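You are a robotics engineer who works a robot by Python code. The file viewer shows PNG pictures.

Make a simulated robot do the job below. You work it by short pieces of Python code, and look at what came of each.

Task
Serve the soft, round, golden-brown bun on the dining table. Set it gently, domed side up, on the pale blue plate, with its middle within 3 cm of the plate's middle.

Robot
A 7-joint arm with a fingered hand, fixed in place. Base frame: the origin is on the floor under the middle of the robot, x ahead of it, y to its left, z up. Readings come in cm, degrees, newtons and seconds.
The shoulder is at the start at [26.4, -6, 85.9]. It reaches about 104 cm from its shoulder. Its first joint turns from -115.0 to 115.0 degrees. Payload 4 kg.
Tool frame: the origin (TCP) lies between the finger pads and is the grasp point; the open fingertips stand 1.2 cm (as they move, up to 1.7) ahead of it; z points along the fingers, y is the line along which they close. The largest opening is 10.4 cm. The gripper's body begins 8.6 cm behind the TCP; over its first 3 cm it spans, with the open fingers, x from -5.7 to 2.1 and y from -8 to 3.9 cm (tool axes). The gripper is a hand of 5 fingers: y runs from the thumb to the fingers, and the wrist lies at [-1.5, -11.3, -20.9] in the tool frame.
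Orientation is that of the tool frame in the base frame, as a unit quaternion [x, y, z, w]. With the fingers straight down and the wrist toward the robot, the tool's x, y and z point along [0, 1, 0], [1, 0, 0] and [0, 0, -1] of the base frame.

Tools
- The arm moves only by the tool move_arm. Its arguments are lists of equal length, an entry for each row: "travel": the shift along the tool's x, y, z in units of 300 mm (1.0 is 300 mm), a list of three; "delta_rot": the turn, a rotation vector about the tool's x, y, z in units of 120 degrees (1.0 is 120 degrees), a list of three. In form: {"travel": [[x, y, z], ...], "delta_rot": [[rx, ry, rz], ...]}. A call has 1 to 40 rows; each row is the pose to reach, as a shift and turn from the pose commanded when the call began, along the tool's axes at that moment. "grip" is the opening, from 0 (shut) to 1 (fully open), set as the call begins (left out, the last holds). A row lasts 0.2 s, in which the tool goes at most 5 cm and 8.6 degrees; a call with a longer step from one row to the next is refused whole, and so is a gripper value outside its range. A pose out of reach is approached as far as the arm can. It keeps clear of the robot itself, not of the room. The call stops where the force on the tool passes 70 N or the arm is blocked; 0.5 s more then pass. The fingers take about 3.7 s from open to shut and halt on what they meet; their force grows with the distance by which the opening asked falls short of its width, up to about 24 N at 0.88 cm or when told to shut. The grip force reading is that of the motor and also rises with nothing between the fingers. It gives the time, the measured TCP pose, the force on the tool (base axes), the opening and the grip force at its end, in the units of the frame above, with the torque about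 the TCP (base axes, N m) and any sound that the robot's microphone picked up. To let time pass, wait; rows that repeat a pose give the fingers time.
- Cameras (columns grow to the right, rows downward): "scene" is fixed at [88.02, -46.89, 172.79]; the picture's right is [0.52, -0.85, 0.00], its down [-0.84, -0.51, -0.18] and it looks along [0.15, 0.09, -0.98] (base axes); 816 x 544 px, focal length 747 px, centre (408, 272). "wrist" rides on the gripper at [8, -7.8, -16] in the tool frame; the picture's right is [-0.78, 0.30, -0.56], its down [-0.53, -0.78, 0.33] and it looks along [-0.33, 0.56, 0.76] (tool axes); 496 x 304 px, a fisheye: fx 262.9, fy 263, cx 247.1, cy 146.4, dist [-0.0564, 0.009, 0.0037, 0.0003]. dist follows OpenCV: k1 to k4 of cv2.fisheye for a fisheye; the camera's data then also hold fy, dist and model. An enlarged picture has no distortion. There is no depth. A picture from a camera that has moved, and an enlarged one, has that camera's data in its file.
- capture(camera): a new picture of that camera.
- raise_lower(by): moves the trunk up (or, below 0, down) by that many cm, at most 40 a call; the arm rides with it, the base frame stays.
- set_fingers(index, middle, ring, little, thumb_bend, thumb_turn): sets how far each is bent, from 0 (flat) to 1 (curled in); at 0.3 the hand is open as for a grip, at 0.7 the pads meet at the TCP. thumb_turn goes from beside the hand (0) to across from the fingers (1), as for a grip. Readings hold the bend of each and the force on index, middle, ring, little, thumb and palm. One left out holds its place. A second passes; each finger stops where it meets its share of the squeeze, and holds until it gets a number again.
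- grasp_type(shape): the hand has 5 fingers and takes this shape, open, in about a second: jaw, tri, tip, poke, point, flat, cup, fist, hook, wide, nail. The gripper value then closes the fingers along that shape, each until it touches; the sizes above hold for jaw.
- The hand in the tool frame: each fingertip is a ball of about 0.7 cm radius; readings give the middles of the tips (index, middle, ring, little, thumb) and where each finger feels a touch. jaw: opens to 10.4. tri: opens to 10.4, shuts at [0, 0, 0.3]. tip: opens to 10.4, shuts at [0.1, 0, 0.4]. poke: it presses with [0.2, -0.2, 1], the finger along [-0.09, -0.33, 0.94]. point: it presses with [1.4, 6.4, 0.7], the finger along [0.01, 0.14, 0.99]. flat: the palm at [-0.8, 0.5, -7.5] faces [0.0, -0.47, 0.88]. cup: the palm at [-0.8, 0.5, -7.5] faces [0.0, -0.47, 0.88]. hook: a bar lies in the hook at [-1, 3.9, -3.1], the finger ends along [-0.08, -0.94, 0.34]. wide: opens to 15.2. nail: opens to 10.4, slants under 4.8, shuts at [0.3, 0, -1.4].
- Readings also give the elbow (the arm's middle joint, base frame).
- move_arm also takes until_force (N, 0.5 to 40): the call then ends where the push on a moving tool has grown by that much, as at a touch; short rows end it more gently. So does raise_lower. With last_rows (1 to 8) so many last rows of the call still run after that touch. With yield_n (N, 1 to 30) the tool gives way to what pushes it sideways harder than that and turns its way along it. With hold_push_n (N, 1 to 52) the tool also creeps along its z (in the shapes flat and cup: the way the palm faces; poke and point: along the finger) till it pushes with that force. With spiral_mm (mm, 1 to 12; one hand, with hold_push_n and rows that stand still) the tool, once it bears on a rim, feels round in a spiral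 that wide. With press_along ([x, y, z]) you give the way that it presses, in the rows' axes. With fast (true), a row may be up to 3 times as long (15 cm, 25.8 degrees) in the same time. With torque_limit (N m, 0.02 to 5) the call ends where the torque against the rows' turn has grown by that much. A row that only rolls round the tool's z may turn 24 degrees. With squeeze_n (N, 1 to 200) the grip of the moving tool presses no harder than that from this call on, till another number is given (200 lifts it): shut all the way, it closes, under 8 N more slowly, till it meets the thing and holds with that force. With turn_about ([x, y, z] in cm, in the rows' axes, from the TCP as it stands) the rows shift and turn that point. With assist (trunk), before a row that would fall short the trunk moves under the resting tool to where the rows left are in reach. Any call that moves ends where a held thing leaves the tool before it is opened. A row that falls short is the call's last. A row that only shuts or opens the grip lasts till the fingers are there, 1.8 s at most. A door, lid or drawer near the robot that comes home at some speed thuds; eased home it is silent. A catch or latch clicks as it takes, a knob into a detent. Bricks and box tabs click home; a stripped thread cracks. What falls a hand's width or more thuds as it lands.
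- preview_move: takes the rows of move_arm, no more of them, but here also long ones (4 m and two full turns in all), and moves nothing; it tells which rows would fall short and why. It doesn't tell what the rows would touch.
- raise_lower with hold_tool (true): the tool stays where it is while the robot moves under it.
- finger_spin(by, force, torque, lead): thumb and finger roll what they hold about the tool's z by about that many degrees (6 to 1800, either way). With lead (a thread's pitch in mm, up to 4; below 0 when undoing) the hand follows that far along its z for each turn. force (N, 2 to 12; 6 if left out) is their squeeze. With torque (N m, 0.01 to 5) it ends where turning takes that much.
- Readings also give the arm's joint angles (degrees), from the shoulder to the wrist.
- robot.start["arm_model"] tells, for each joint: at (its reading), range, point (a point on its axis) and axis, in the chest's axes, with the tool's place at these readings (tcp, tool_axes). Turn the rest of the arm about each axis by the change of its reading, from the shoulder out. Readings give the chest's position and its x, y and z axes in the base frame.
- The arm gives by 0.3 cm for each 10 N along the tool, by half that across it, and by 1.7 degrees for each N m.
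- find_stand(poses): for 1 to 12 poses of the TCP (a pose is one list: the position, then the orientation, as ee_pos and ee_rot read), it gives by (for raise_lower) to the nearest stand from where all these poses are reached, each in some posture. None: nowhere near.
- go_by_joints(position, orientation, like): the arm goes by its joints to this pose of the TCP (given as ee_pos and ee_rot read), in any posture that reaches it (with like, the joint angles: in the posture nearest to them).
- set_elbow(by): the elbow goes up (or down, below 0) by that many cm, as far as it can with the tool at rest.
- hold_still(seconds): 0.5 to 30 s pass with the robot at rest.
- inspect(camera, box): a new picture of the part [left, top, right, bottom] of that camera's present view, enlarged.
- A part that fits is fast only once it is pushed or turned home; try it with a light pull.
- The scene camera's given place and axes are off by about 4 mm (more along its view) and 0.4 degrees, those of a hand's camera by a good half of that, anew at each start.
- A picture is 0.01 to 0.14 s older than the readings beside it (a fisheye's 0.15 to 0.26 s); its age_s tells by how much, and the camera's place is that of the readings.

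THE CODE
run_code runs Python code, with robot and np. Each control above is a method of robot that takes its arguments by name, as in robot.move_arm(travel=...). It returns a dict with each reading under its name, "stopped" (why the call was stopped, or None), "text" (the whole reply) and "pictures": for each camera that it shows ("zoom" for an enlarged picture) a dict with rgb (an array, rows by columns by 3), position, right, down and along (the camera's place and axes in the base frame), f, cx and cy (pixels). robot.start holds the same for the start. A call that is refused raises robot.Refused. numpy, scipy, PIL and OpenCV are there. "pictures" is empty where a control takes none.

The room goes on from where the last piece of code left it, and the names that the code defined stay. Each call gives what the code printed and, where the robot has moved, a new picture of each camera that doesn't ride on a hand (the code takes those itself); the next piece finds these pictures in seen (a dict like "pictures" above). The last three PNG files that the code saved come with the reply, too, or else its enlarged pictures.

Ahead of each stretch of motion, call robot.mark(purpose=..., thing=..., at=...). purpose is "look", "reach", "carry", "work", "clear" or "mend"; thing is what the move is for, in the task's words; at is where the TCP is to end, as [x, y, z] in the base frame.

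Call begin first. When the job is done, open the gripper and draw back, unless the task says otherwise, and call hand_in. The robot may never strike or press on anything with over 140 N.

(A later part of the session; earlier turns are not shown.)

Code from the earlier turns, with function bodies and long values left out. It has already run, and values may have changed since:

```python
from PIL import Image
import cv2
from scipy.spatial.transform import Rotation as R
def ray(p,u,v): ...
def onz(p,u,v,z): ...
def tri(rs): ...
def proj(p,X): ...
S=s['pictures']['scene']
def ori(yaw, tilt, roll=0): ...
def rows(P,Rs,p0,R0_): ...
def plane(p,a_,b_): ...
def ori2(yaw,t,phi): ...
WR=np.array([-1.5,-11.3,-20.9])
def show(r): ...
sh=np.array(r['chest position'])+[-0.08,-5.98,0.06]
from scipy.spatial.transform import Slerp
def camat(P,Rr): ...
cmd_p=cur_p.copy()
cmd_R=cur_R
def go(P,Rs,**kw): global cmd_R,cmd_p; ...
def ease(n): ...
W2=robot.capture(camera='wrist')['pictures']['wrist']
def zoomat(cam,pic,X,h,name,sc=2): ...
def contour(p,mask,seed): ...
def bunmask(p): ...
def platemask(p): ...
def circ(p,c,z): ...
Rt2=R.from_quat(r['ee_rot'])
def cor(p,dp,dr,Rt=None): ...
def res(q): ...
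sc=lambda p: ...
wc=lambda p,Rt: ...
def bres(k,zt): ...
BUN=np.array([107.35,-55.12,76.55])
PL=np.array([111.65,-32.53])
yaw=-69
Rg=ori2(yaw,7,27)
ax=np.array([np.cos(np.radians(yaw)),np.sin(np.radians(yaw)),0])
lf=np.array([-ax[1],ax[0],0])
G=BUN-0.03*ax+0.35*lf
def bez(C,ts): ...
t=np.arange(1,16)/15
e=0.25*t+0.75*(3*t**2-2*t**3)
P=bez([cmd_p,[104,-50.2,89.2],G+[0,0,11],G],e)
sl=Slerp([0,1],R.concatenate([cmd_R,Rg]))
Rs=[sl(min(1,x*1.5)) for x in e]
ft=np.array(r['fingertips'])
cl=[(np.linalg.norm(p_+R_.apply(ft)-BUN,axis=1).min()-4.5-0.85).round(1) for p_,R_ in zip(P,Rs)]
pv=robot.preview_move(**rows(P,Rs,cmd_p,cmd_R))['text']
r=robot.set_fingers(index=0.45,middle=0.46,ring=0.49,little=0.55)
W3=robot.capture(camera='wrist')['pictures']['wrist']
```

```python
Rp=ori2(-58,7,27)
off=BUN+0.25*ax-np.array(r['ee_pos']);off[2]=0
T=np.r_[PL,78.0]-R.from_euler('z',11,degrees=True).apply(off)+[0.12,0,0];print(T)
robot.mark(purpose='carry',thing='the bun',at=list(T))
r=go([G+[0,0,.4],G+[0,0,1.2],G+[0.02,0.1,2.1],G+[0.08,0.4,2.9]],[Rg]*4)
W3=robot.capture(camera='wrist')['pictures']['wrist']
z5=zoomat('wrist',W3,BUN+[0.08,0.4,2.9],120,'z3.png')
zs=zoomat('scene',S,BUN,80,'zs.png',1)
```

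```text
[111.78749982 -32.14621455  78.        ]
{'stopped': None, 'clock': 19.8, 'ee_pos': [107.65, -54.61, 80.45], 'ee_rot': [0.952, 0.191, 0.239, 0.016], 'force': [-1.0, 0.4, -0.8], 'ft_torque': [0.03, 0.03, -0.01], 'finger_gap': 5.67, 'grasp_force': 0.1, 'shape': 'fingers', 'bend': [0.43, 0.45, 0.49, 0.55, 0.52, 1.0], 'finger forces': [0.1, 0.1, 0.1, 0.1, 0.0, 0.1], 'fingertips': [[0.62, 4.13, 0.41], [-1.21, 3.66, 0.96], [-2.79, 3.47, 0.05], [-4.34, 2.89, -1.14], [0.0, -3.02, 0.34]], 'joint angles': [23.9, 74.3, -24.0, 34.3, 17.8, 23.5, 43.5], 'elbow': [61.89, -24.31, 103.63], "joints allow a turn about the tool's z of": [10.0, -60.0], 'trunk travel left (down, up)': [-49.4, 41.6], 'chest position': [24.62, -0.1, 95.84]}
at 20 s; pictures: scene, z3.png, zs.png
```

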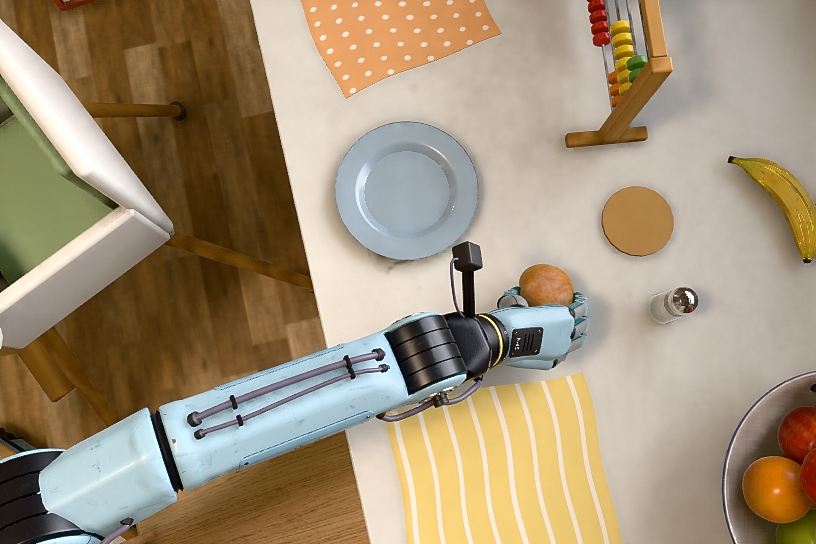

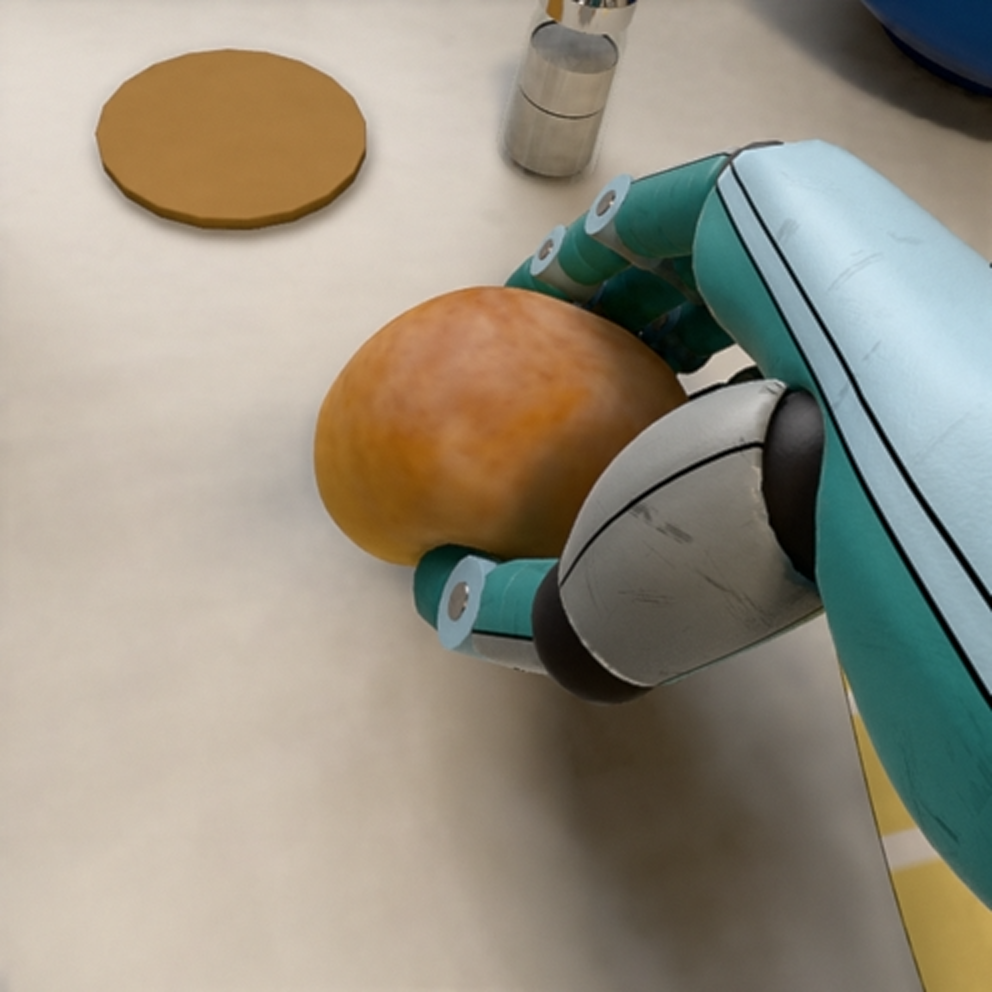

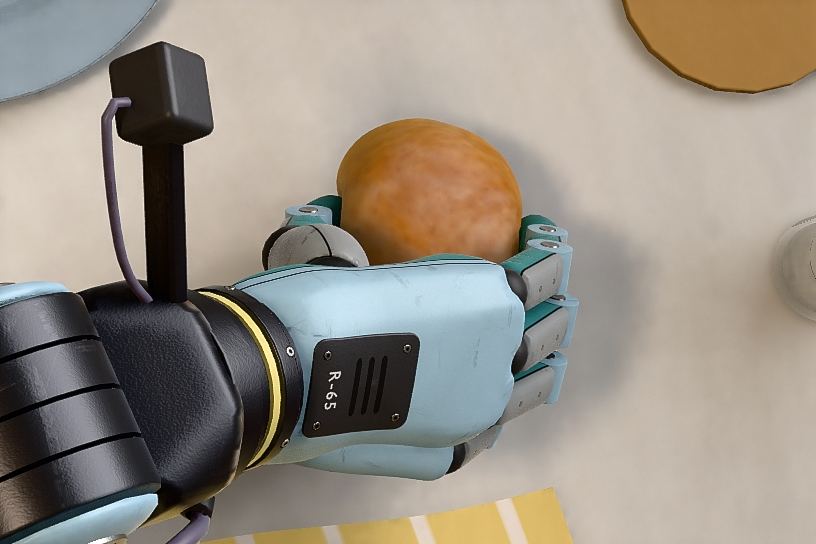

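```python
T[2]=77.95
t=np.arange(1,19)/18;e=0.12*t+0.88*(3*t**2-2*t**3)
P=bez([cmd_p,cmd_p+[0.5,3,4],T+[0,0,8.5],T+[0,0,4],T],e)
sl=Slerp([0,1],R.concatenate([cmd_R,Rp]));Rs=[sl(min(1,x*1.25)) for x in e]
print(np.round(P,1))
pv=robot.preview_move(**rows(P,Rs,cmd_p,cmd_R))['text'];print(pv)
if pv.startswith('every'):
    robot.mark(purpose='carry',thing='the bun',at=list(T))
    r=go(P,Rs)
    W3=robot.capture(camera='wrist')['pictures']['wrist']
    z6=zoomat('wrist',W3,T+Rp.apply(Rg.inv().apply(BUN-G)),120,'z3.png')
    zs=zoomat('scene',S,np.r_[PL,76],85,'zs.png',1)
```

```text
[[107.8 -54.4  80.6]
 [107.9 -53.9  81.1]
 [108.  -52.9  81.7]
 [108.3 -51.4  82.3]
 [108.7 -49.3  83. ]
 [109.1 -46.7  83.6]
 [109.7 -43.9  83.9]
 [110.2 -41.   84.1]
 [110.6 -38.4  83.9]
 [111.1 -36.2  83.5]
 [111.4 -34.5  82.8]
 [111.6 -33.4  82. ]
 [111.7 -32.7  81.1]
 [111.8 -32.3  80.1]
 [111.8 -32.2  79.3]
 [111.8 -32.2  78.6]
 [111.8 -32.1  78.2]
 [111.8 -32.1  78. ]]
every row is in reach
fingertips at the last pose, as now bent (base frame): [[114.5, -35.4, 78.5], [113.3, -35.7, 77.1], [111.5, -36.5, 77.2], [109.5, -37.0, 77.5], [110.2, -29.6, 77.4]]
{'stopped': None, 'clock': 23.8, 'ee_pos': [111.56, -32.18, 78.09], 'ee_rot': [0.929, 0.28, 0.241, -0.009], 'force': [0.3, 0.6, 0.6], 'ft_torque': [0.0, -0.02, 0.04], 'finger_gap': 5.7, 'grasp_force': 0.1, 'shape': 'fingers', 'bend': [0.43, 0.38, 0.48, 0.55, 0.51, 1.0], 'finger forces': [0.0, 0.0, 0.1, 0.0, 0.0, 0.1], 'fingertips': [[0.62, 4.13, 0.41], [-1.17, 4.66, 0.75], [-2.73, 3.56, -0.04], [-4.34, 2.89, -1.14], [0.0, -3.02, 0.34]], 'joint angles': [5.8, 64.9, -22.9, 59.3, 17.0, 9.3, 43.8], 'elbow': [64.26, -11.58, 110.73], "joints allow a turn about the tool's z of": [40.0, -90.0], 'trunk travel left (down, up)': [-49.4, 41.6], 'chest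 position': [24.62, -0.06, 95.84]}
at 24 s; pictures: scene, z3.png, zs.png
```

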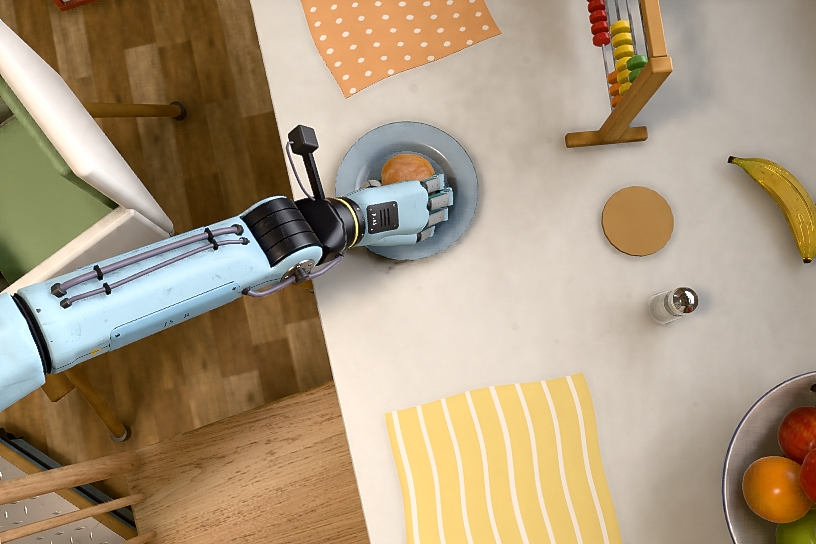

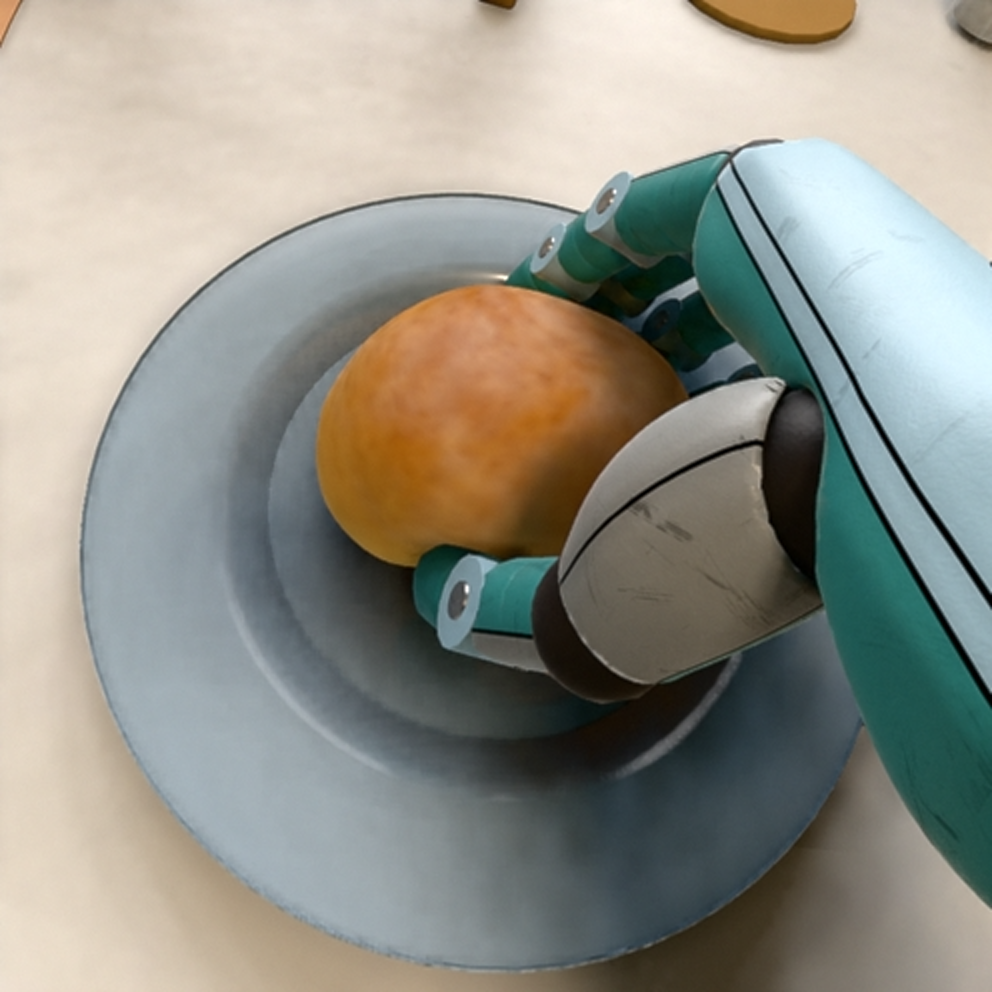

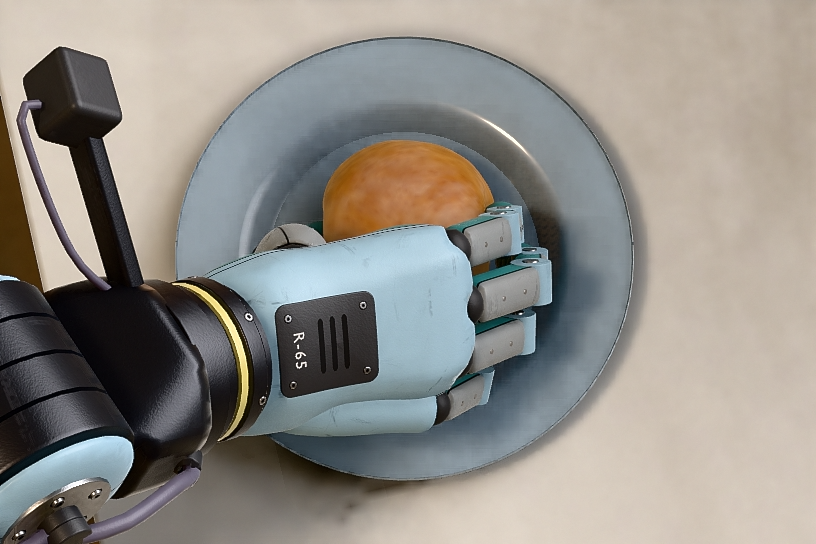

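```python
Rt6=R.from_quat(r['ee_rot'])
in6=np.array([(268,515),(300,395),(345,355),(300,632),(380,703),(510,738)])/2
rim6=np.array([(81,560),(450,193),(200,285),(520,970),(200,858),(800,830)])/2
for z in (75.3,75.6,75.9,76.2):print(z,circ(wc(z6,Rt6),in6,z),z+1,circ(wc(z6,Rt6),rim6,z+1))
# table height from the abacus foot and yellow napkin corner
print(tri([ray(wc(W2,Rt2),568/2,294/2),ray(sc(S),583,373)]))
```

```text
75.3 (array([111.62, -32.63,   5.74]), np.float64(0.049)) 76.3 (array([111.65, -32.72,   9.69]), np.float64(0.062))
75.6 (array([111.54, -32.5 ,   5.65]), np.float64(0.048)) 76.6 (array([111.56, -32.58,   9.53]), np.float64(0.061))
75.9 (array([111.46, -32.36,   5.57]), np.float64(0.047)) 76.9 (array([111.48, -32.44,   9.38]), np.float64(0.06))
76.2 (array([111.38, -32.23,   5.48]), np.float64(0.046)) 77.2 (array([111.39, -32.3 ,   9.22]), np.float64(0.059))
(array([103.01172266, -64.44681164,  75.17327809]), [np.float64(0.007690415596980097), np.float64(0.0076904155969521925)])
at 24 s; pictures: none, as the robot has not moved
```

```python
T2=T+[0,0,-0.12]
robot.mark(purpose='clear',thing='the bun',at=list(T2))
r=go([T2],[Rp],grip=0.8)
W3=robot.capture(camera='wrist')['pictures']['wrist']
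z7=zoomat('wrist',W3,T+Rp.apply(Rg.inv().apply(BUN-G)),120,'z3.png')
zs=zoomat('scene',S,np.r_[PL,76],85,'zs.png',1)
```

```text
{'stopped': None, 'clock': 24.7, 'ee_pos': [111.66, -32.29, 77.97], 'ee_rot': [0.929, 0.28, 0.24, -0.009], 'force': [0.3, -0.6, 0.9], 'ft_torque': [0.04, 0.02, 0.01], 'finger_gap': 10.72, 'grasp_force': 0.1, 'shape': 'wide', 'bend': [0.3, 0.3, 0.3, 0.33, 0.35, 0.98], 'finger forces': [0.0, 0.1, 0.0, 0.0, 1.4, 0.0], 'fingertips': [[0.58, 5.97, 0.17], [-1.13, 5.93, 0.32], [-2.76, 6.06, -0.12], [-4.18, 5.37, -1.77], [-0.02, -5.94, 0.09]], 'touch': [None, None, None, None, [-0.45, -6.47, 0.74]], 'joint angles': [5.9, 65.2, -22.9, 58.9, 17.0, 9.4, 43.8], 'elbow': [64.1, -11.7, 110.02], "joints allow a turn about the tool's z of": [40.0, -90.0], 'trunk travel left (down, up)': [-49.4, 41.6], 'chest position': [24.62, -0.06, 95.84]}
at 25 s; pictures: scene, z3.png, zs.png
```

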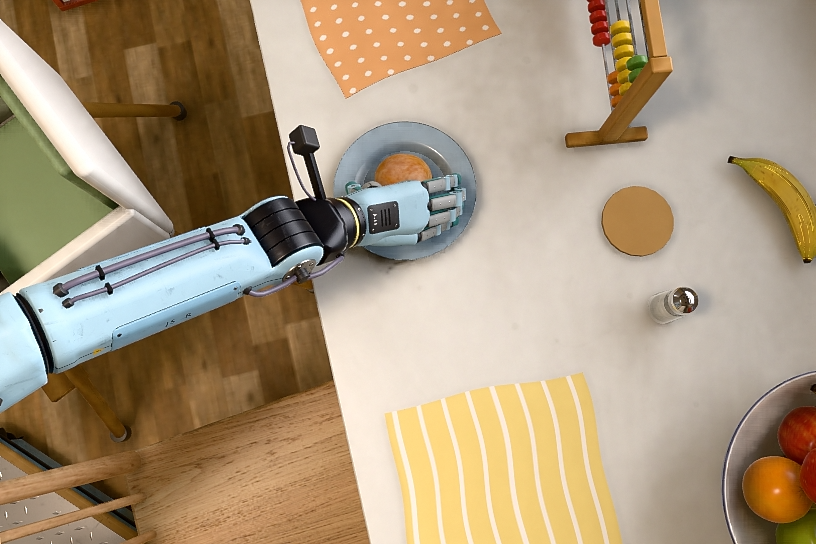

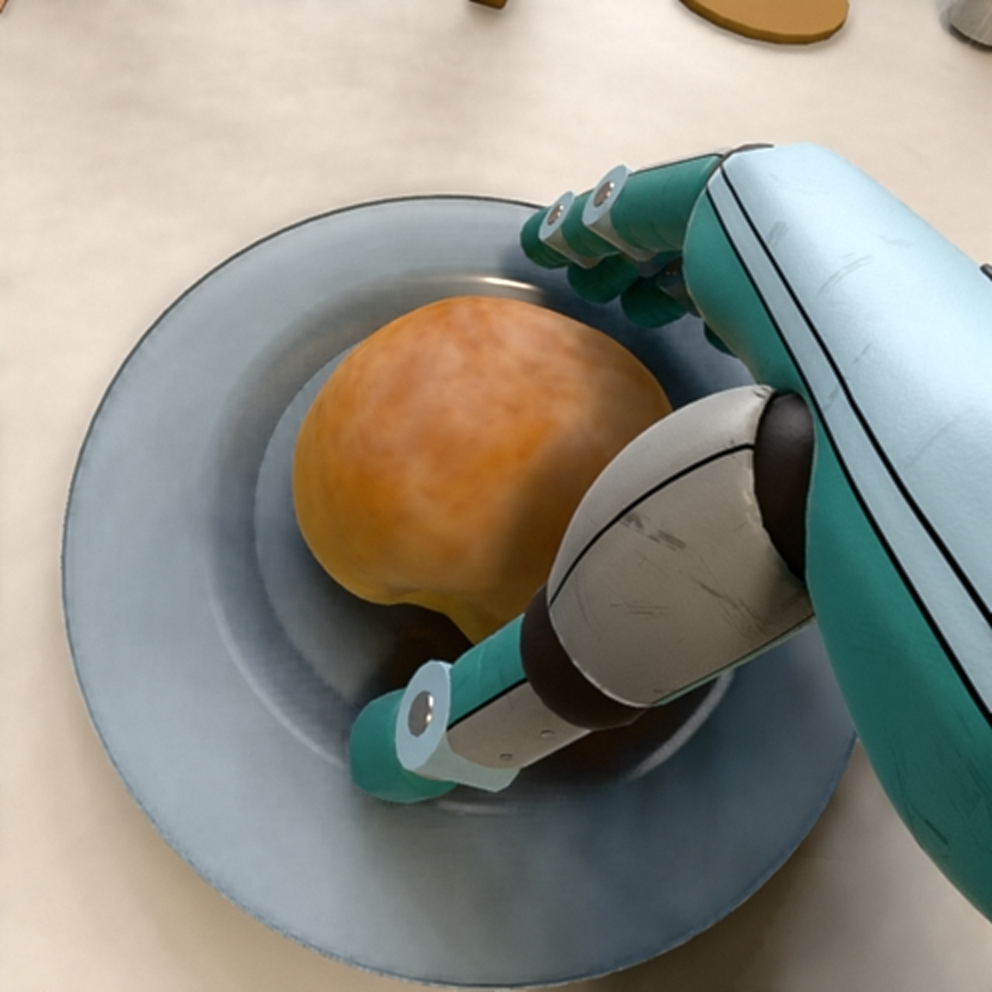

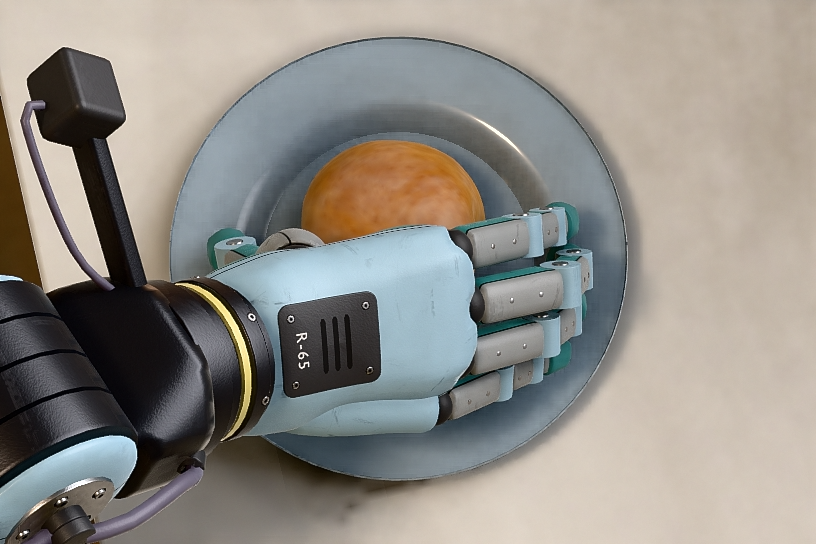

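```python
E=np.array([98,-32.5,94.5])
robot.mark(purpose='clear',thing='the bun',at=list(E))
t=np.arange(1,13)/12;e=0.3*t+0.7*(3*t**2-2*t**3)
P=bez([cmd_p,cmd_p+[0,0,7],cmd_p+[0,0,14],E],e)
r=go(P,[Rp]*len(P))
W4=robot.capture(camera='wrist')['pictures']['wrist']
z8=zoomat('wrist',W4,np.r_[PL,77],70,'z3.png')
zs=zoomat('scene',S,np.r_[PL,76],85,'zs.png',1)
cb=contour(zs,bunmask(zs),(400,250));cp=contour(zs,platemask(zs)|bunmask(zs),(400,250))
print(circ(sc(zs),cb,77.0),circ(sc(zs),cp,76.7))
```

```text
{'stopped': None, 'clock': 27.9, 'ee_pos': [97.89, -32.69, 94.6], 'ee_rot': [0.929, 0.28, 0.241, -0.009], 'force': [-0.7, 0.6, -0.7], 'ft_torque': [-0.02, -0.02, 0.03], 'finger_gap': 12.24, 'grasp_force': 0.0, 'shape': 'wide', 'bend': [0.26, 0.25, 0.24, 0.19, 0.02, 0.98], 'finger forces': [0.0, 0.1, 0.0, 0.0, 0.0, 0.1], 'fingertips': [[0.6, 6.73, -0.12], [-1.08, 6.76, -0.11], [-2.88, 6.74, -0.51], [-4.47, 6.53, -2.48], [-0.01, -6.84, -0.38]], 'joint angles': [7.2, 35.3, -19.1, 89.6, 13.9, 6.5, 34.9], 'elbow': [51.76, -10.6, 128.12], "joints allow a turn about the tool's z of": [100.0, -150.0], 'trunk travel left (down, up)': [-49.4, 41.6], 'chest position': [24.6, -0.06, 95.85]}
(array([111.6 , -32.04,   4.31]), np.float64(0.384)) (array([109.54, -31.07,  10.5 ]), np.float64(2.494))
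at 28 s; pictures: scene, z3.png, zs.png
```

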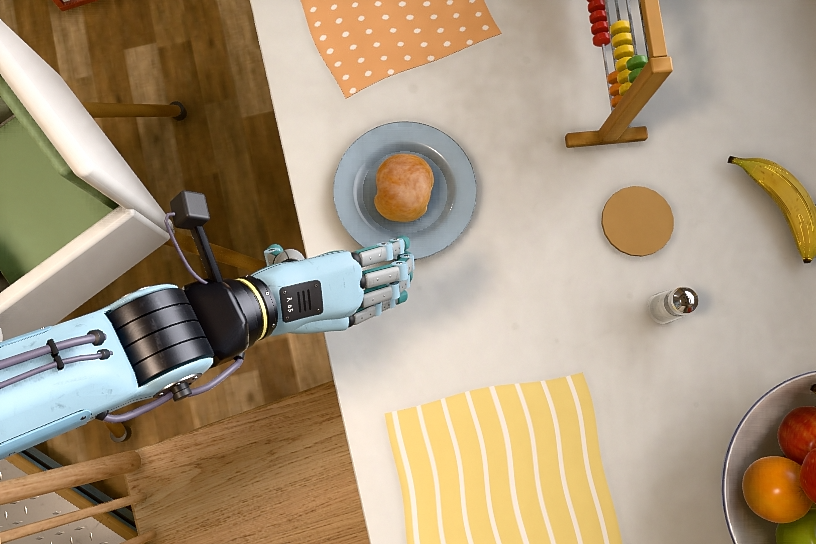

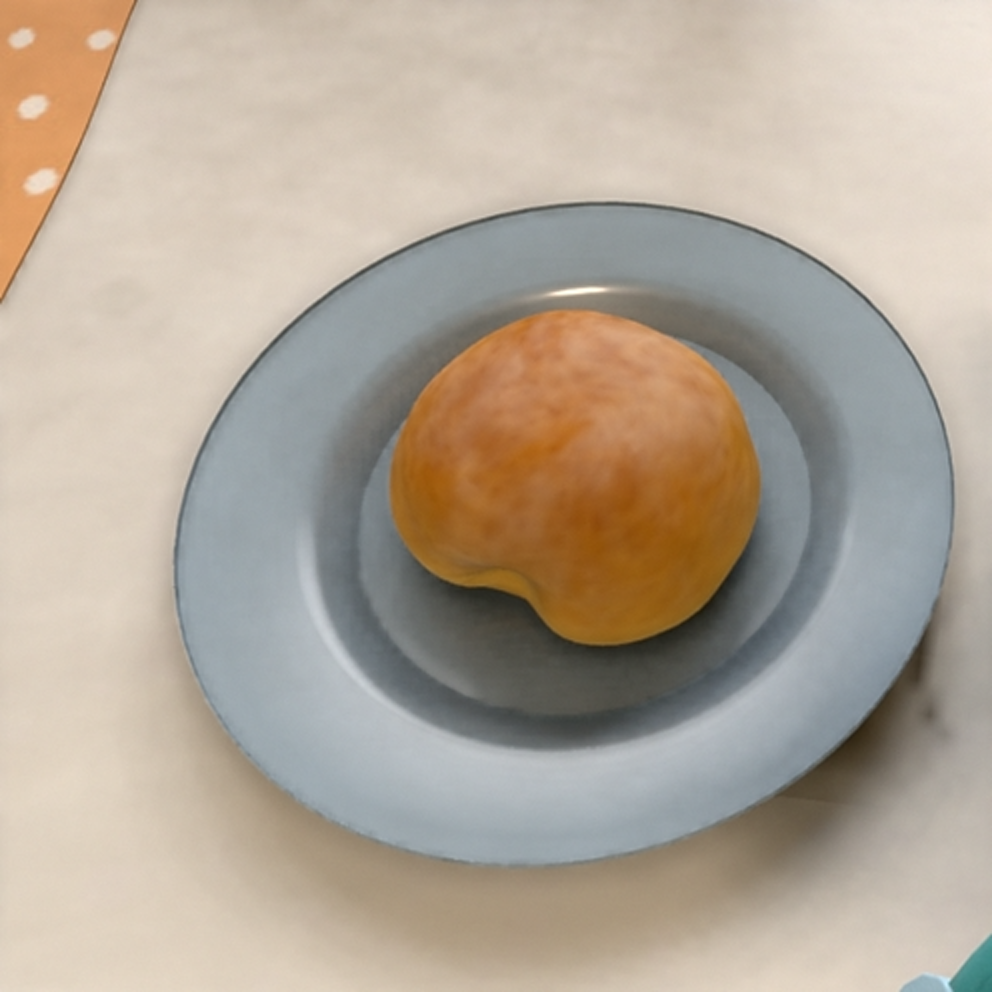

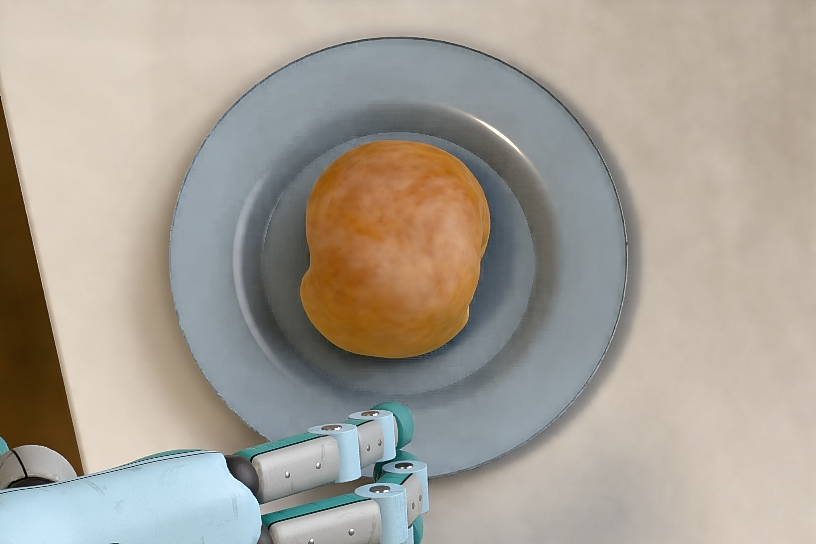

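```python
def wid(p):
    c=contour(p,bunmask(p),(400,250));X=np.array([onz(sc(p),u,v,77)[:2] for u,v in c],np.float32);return np.round(cv2.minAreaRect(X)[1],2),round(cv2.contourArea(X),1)
print(wid(zs))
robot.hold_still(seconds=5)
z8=zoomat('wrist',W4,np.r_[PL,77],70,'z3.png')
zs=zoomat('scene',S,np.r_[PL,76],85,'zs.png',1);print(wid(zs))
cb=contour(zs,bunmask(zs),(400,250));cp=contour(zs,platemask(zs)|bunmask(zs),(400,250));cp=cp[cp[:,1]<390]
cB=circ(sc(zs),cb,77.0);cP=circ(sc(zs),cp,76.7);print(cB,cP,np.linalg.norm(cB[0][:2]-cP[0][:2]))
```

```text
(array([9.26, 7.59]), 58.3)
(array([9.26, 7.57]), 58.2)
(array([111.6 , -32.04,   4.31]), np.float64(0.384)) (array([111.5 , -32.3 ,   9.44]), np.float64(0.021)) 0.27856776554367846
at 33 s; pictures: scene, z3.png, zs.png
```

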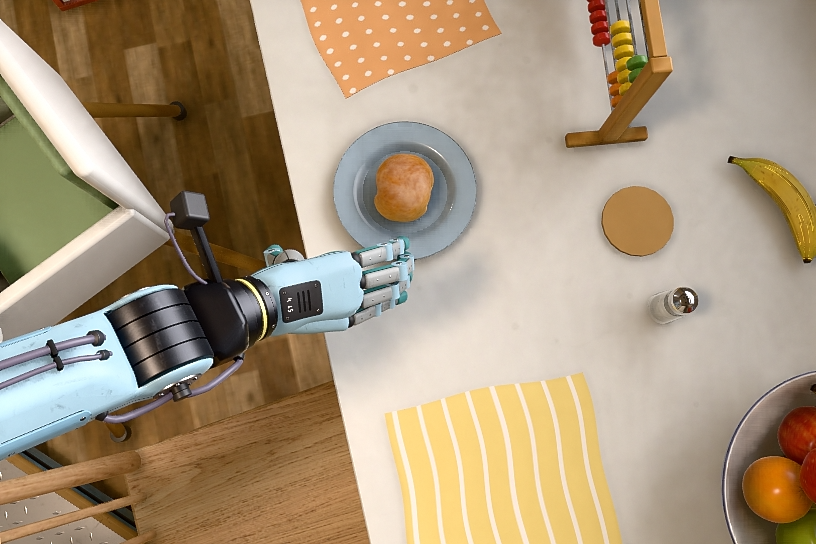

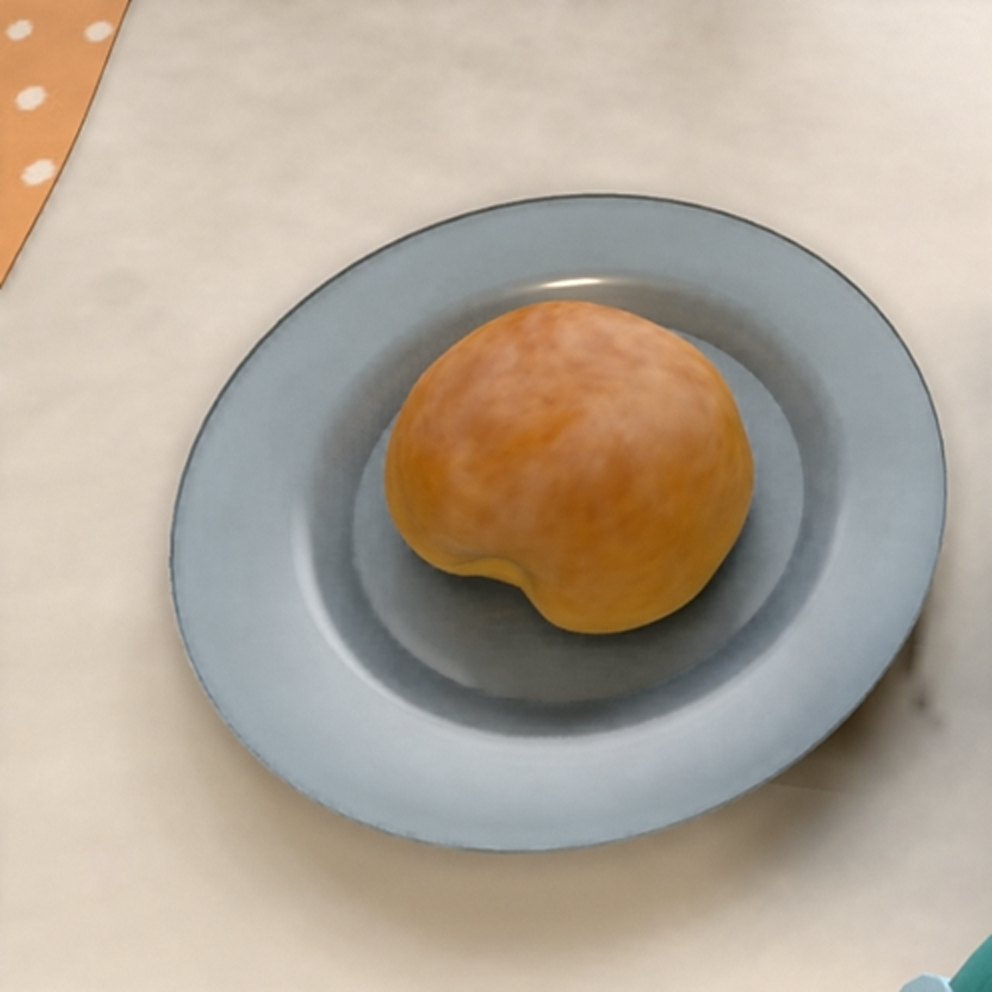

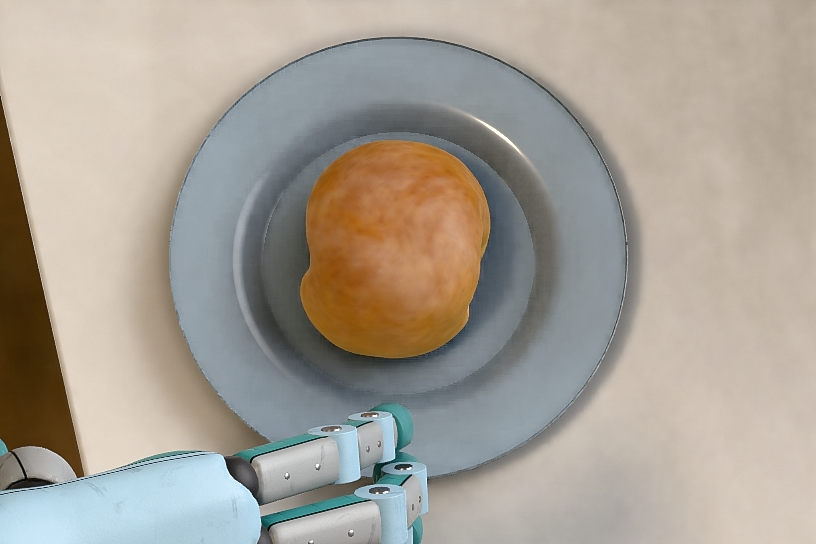

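Request:
hand_in()

```text
Handed in.
```

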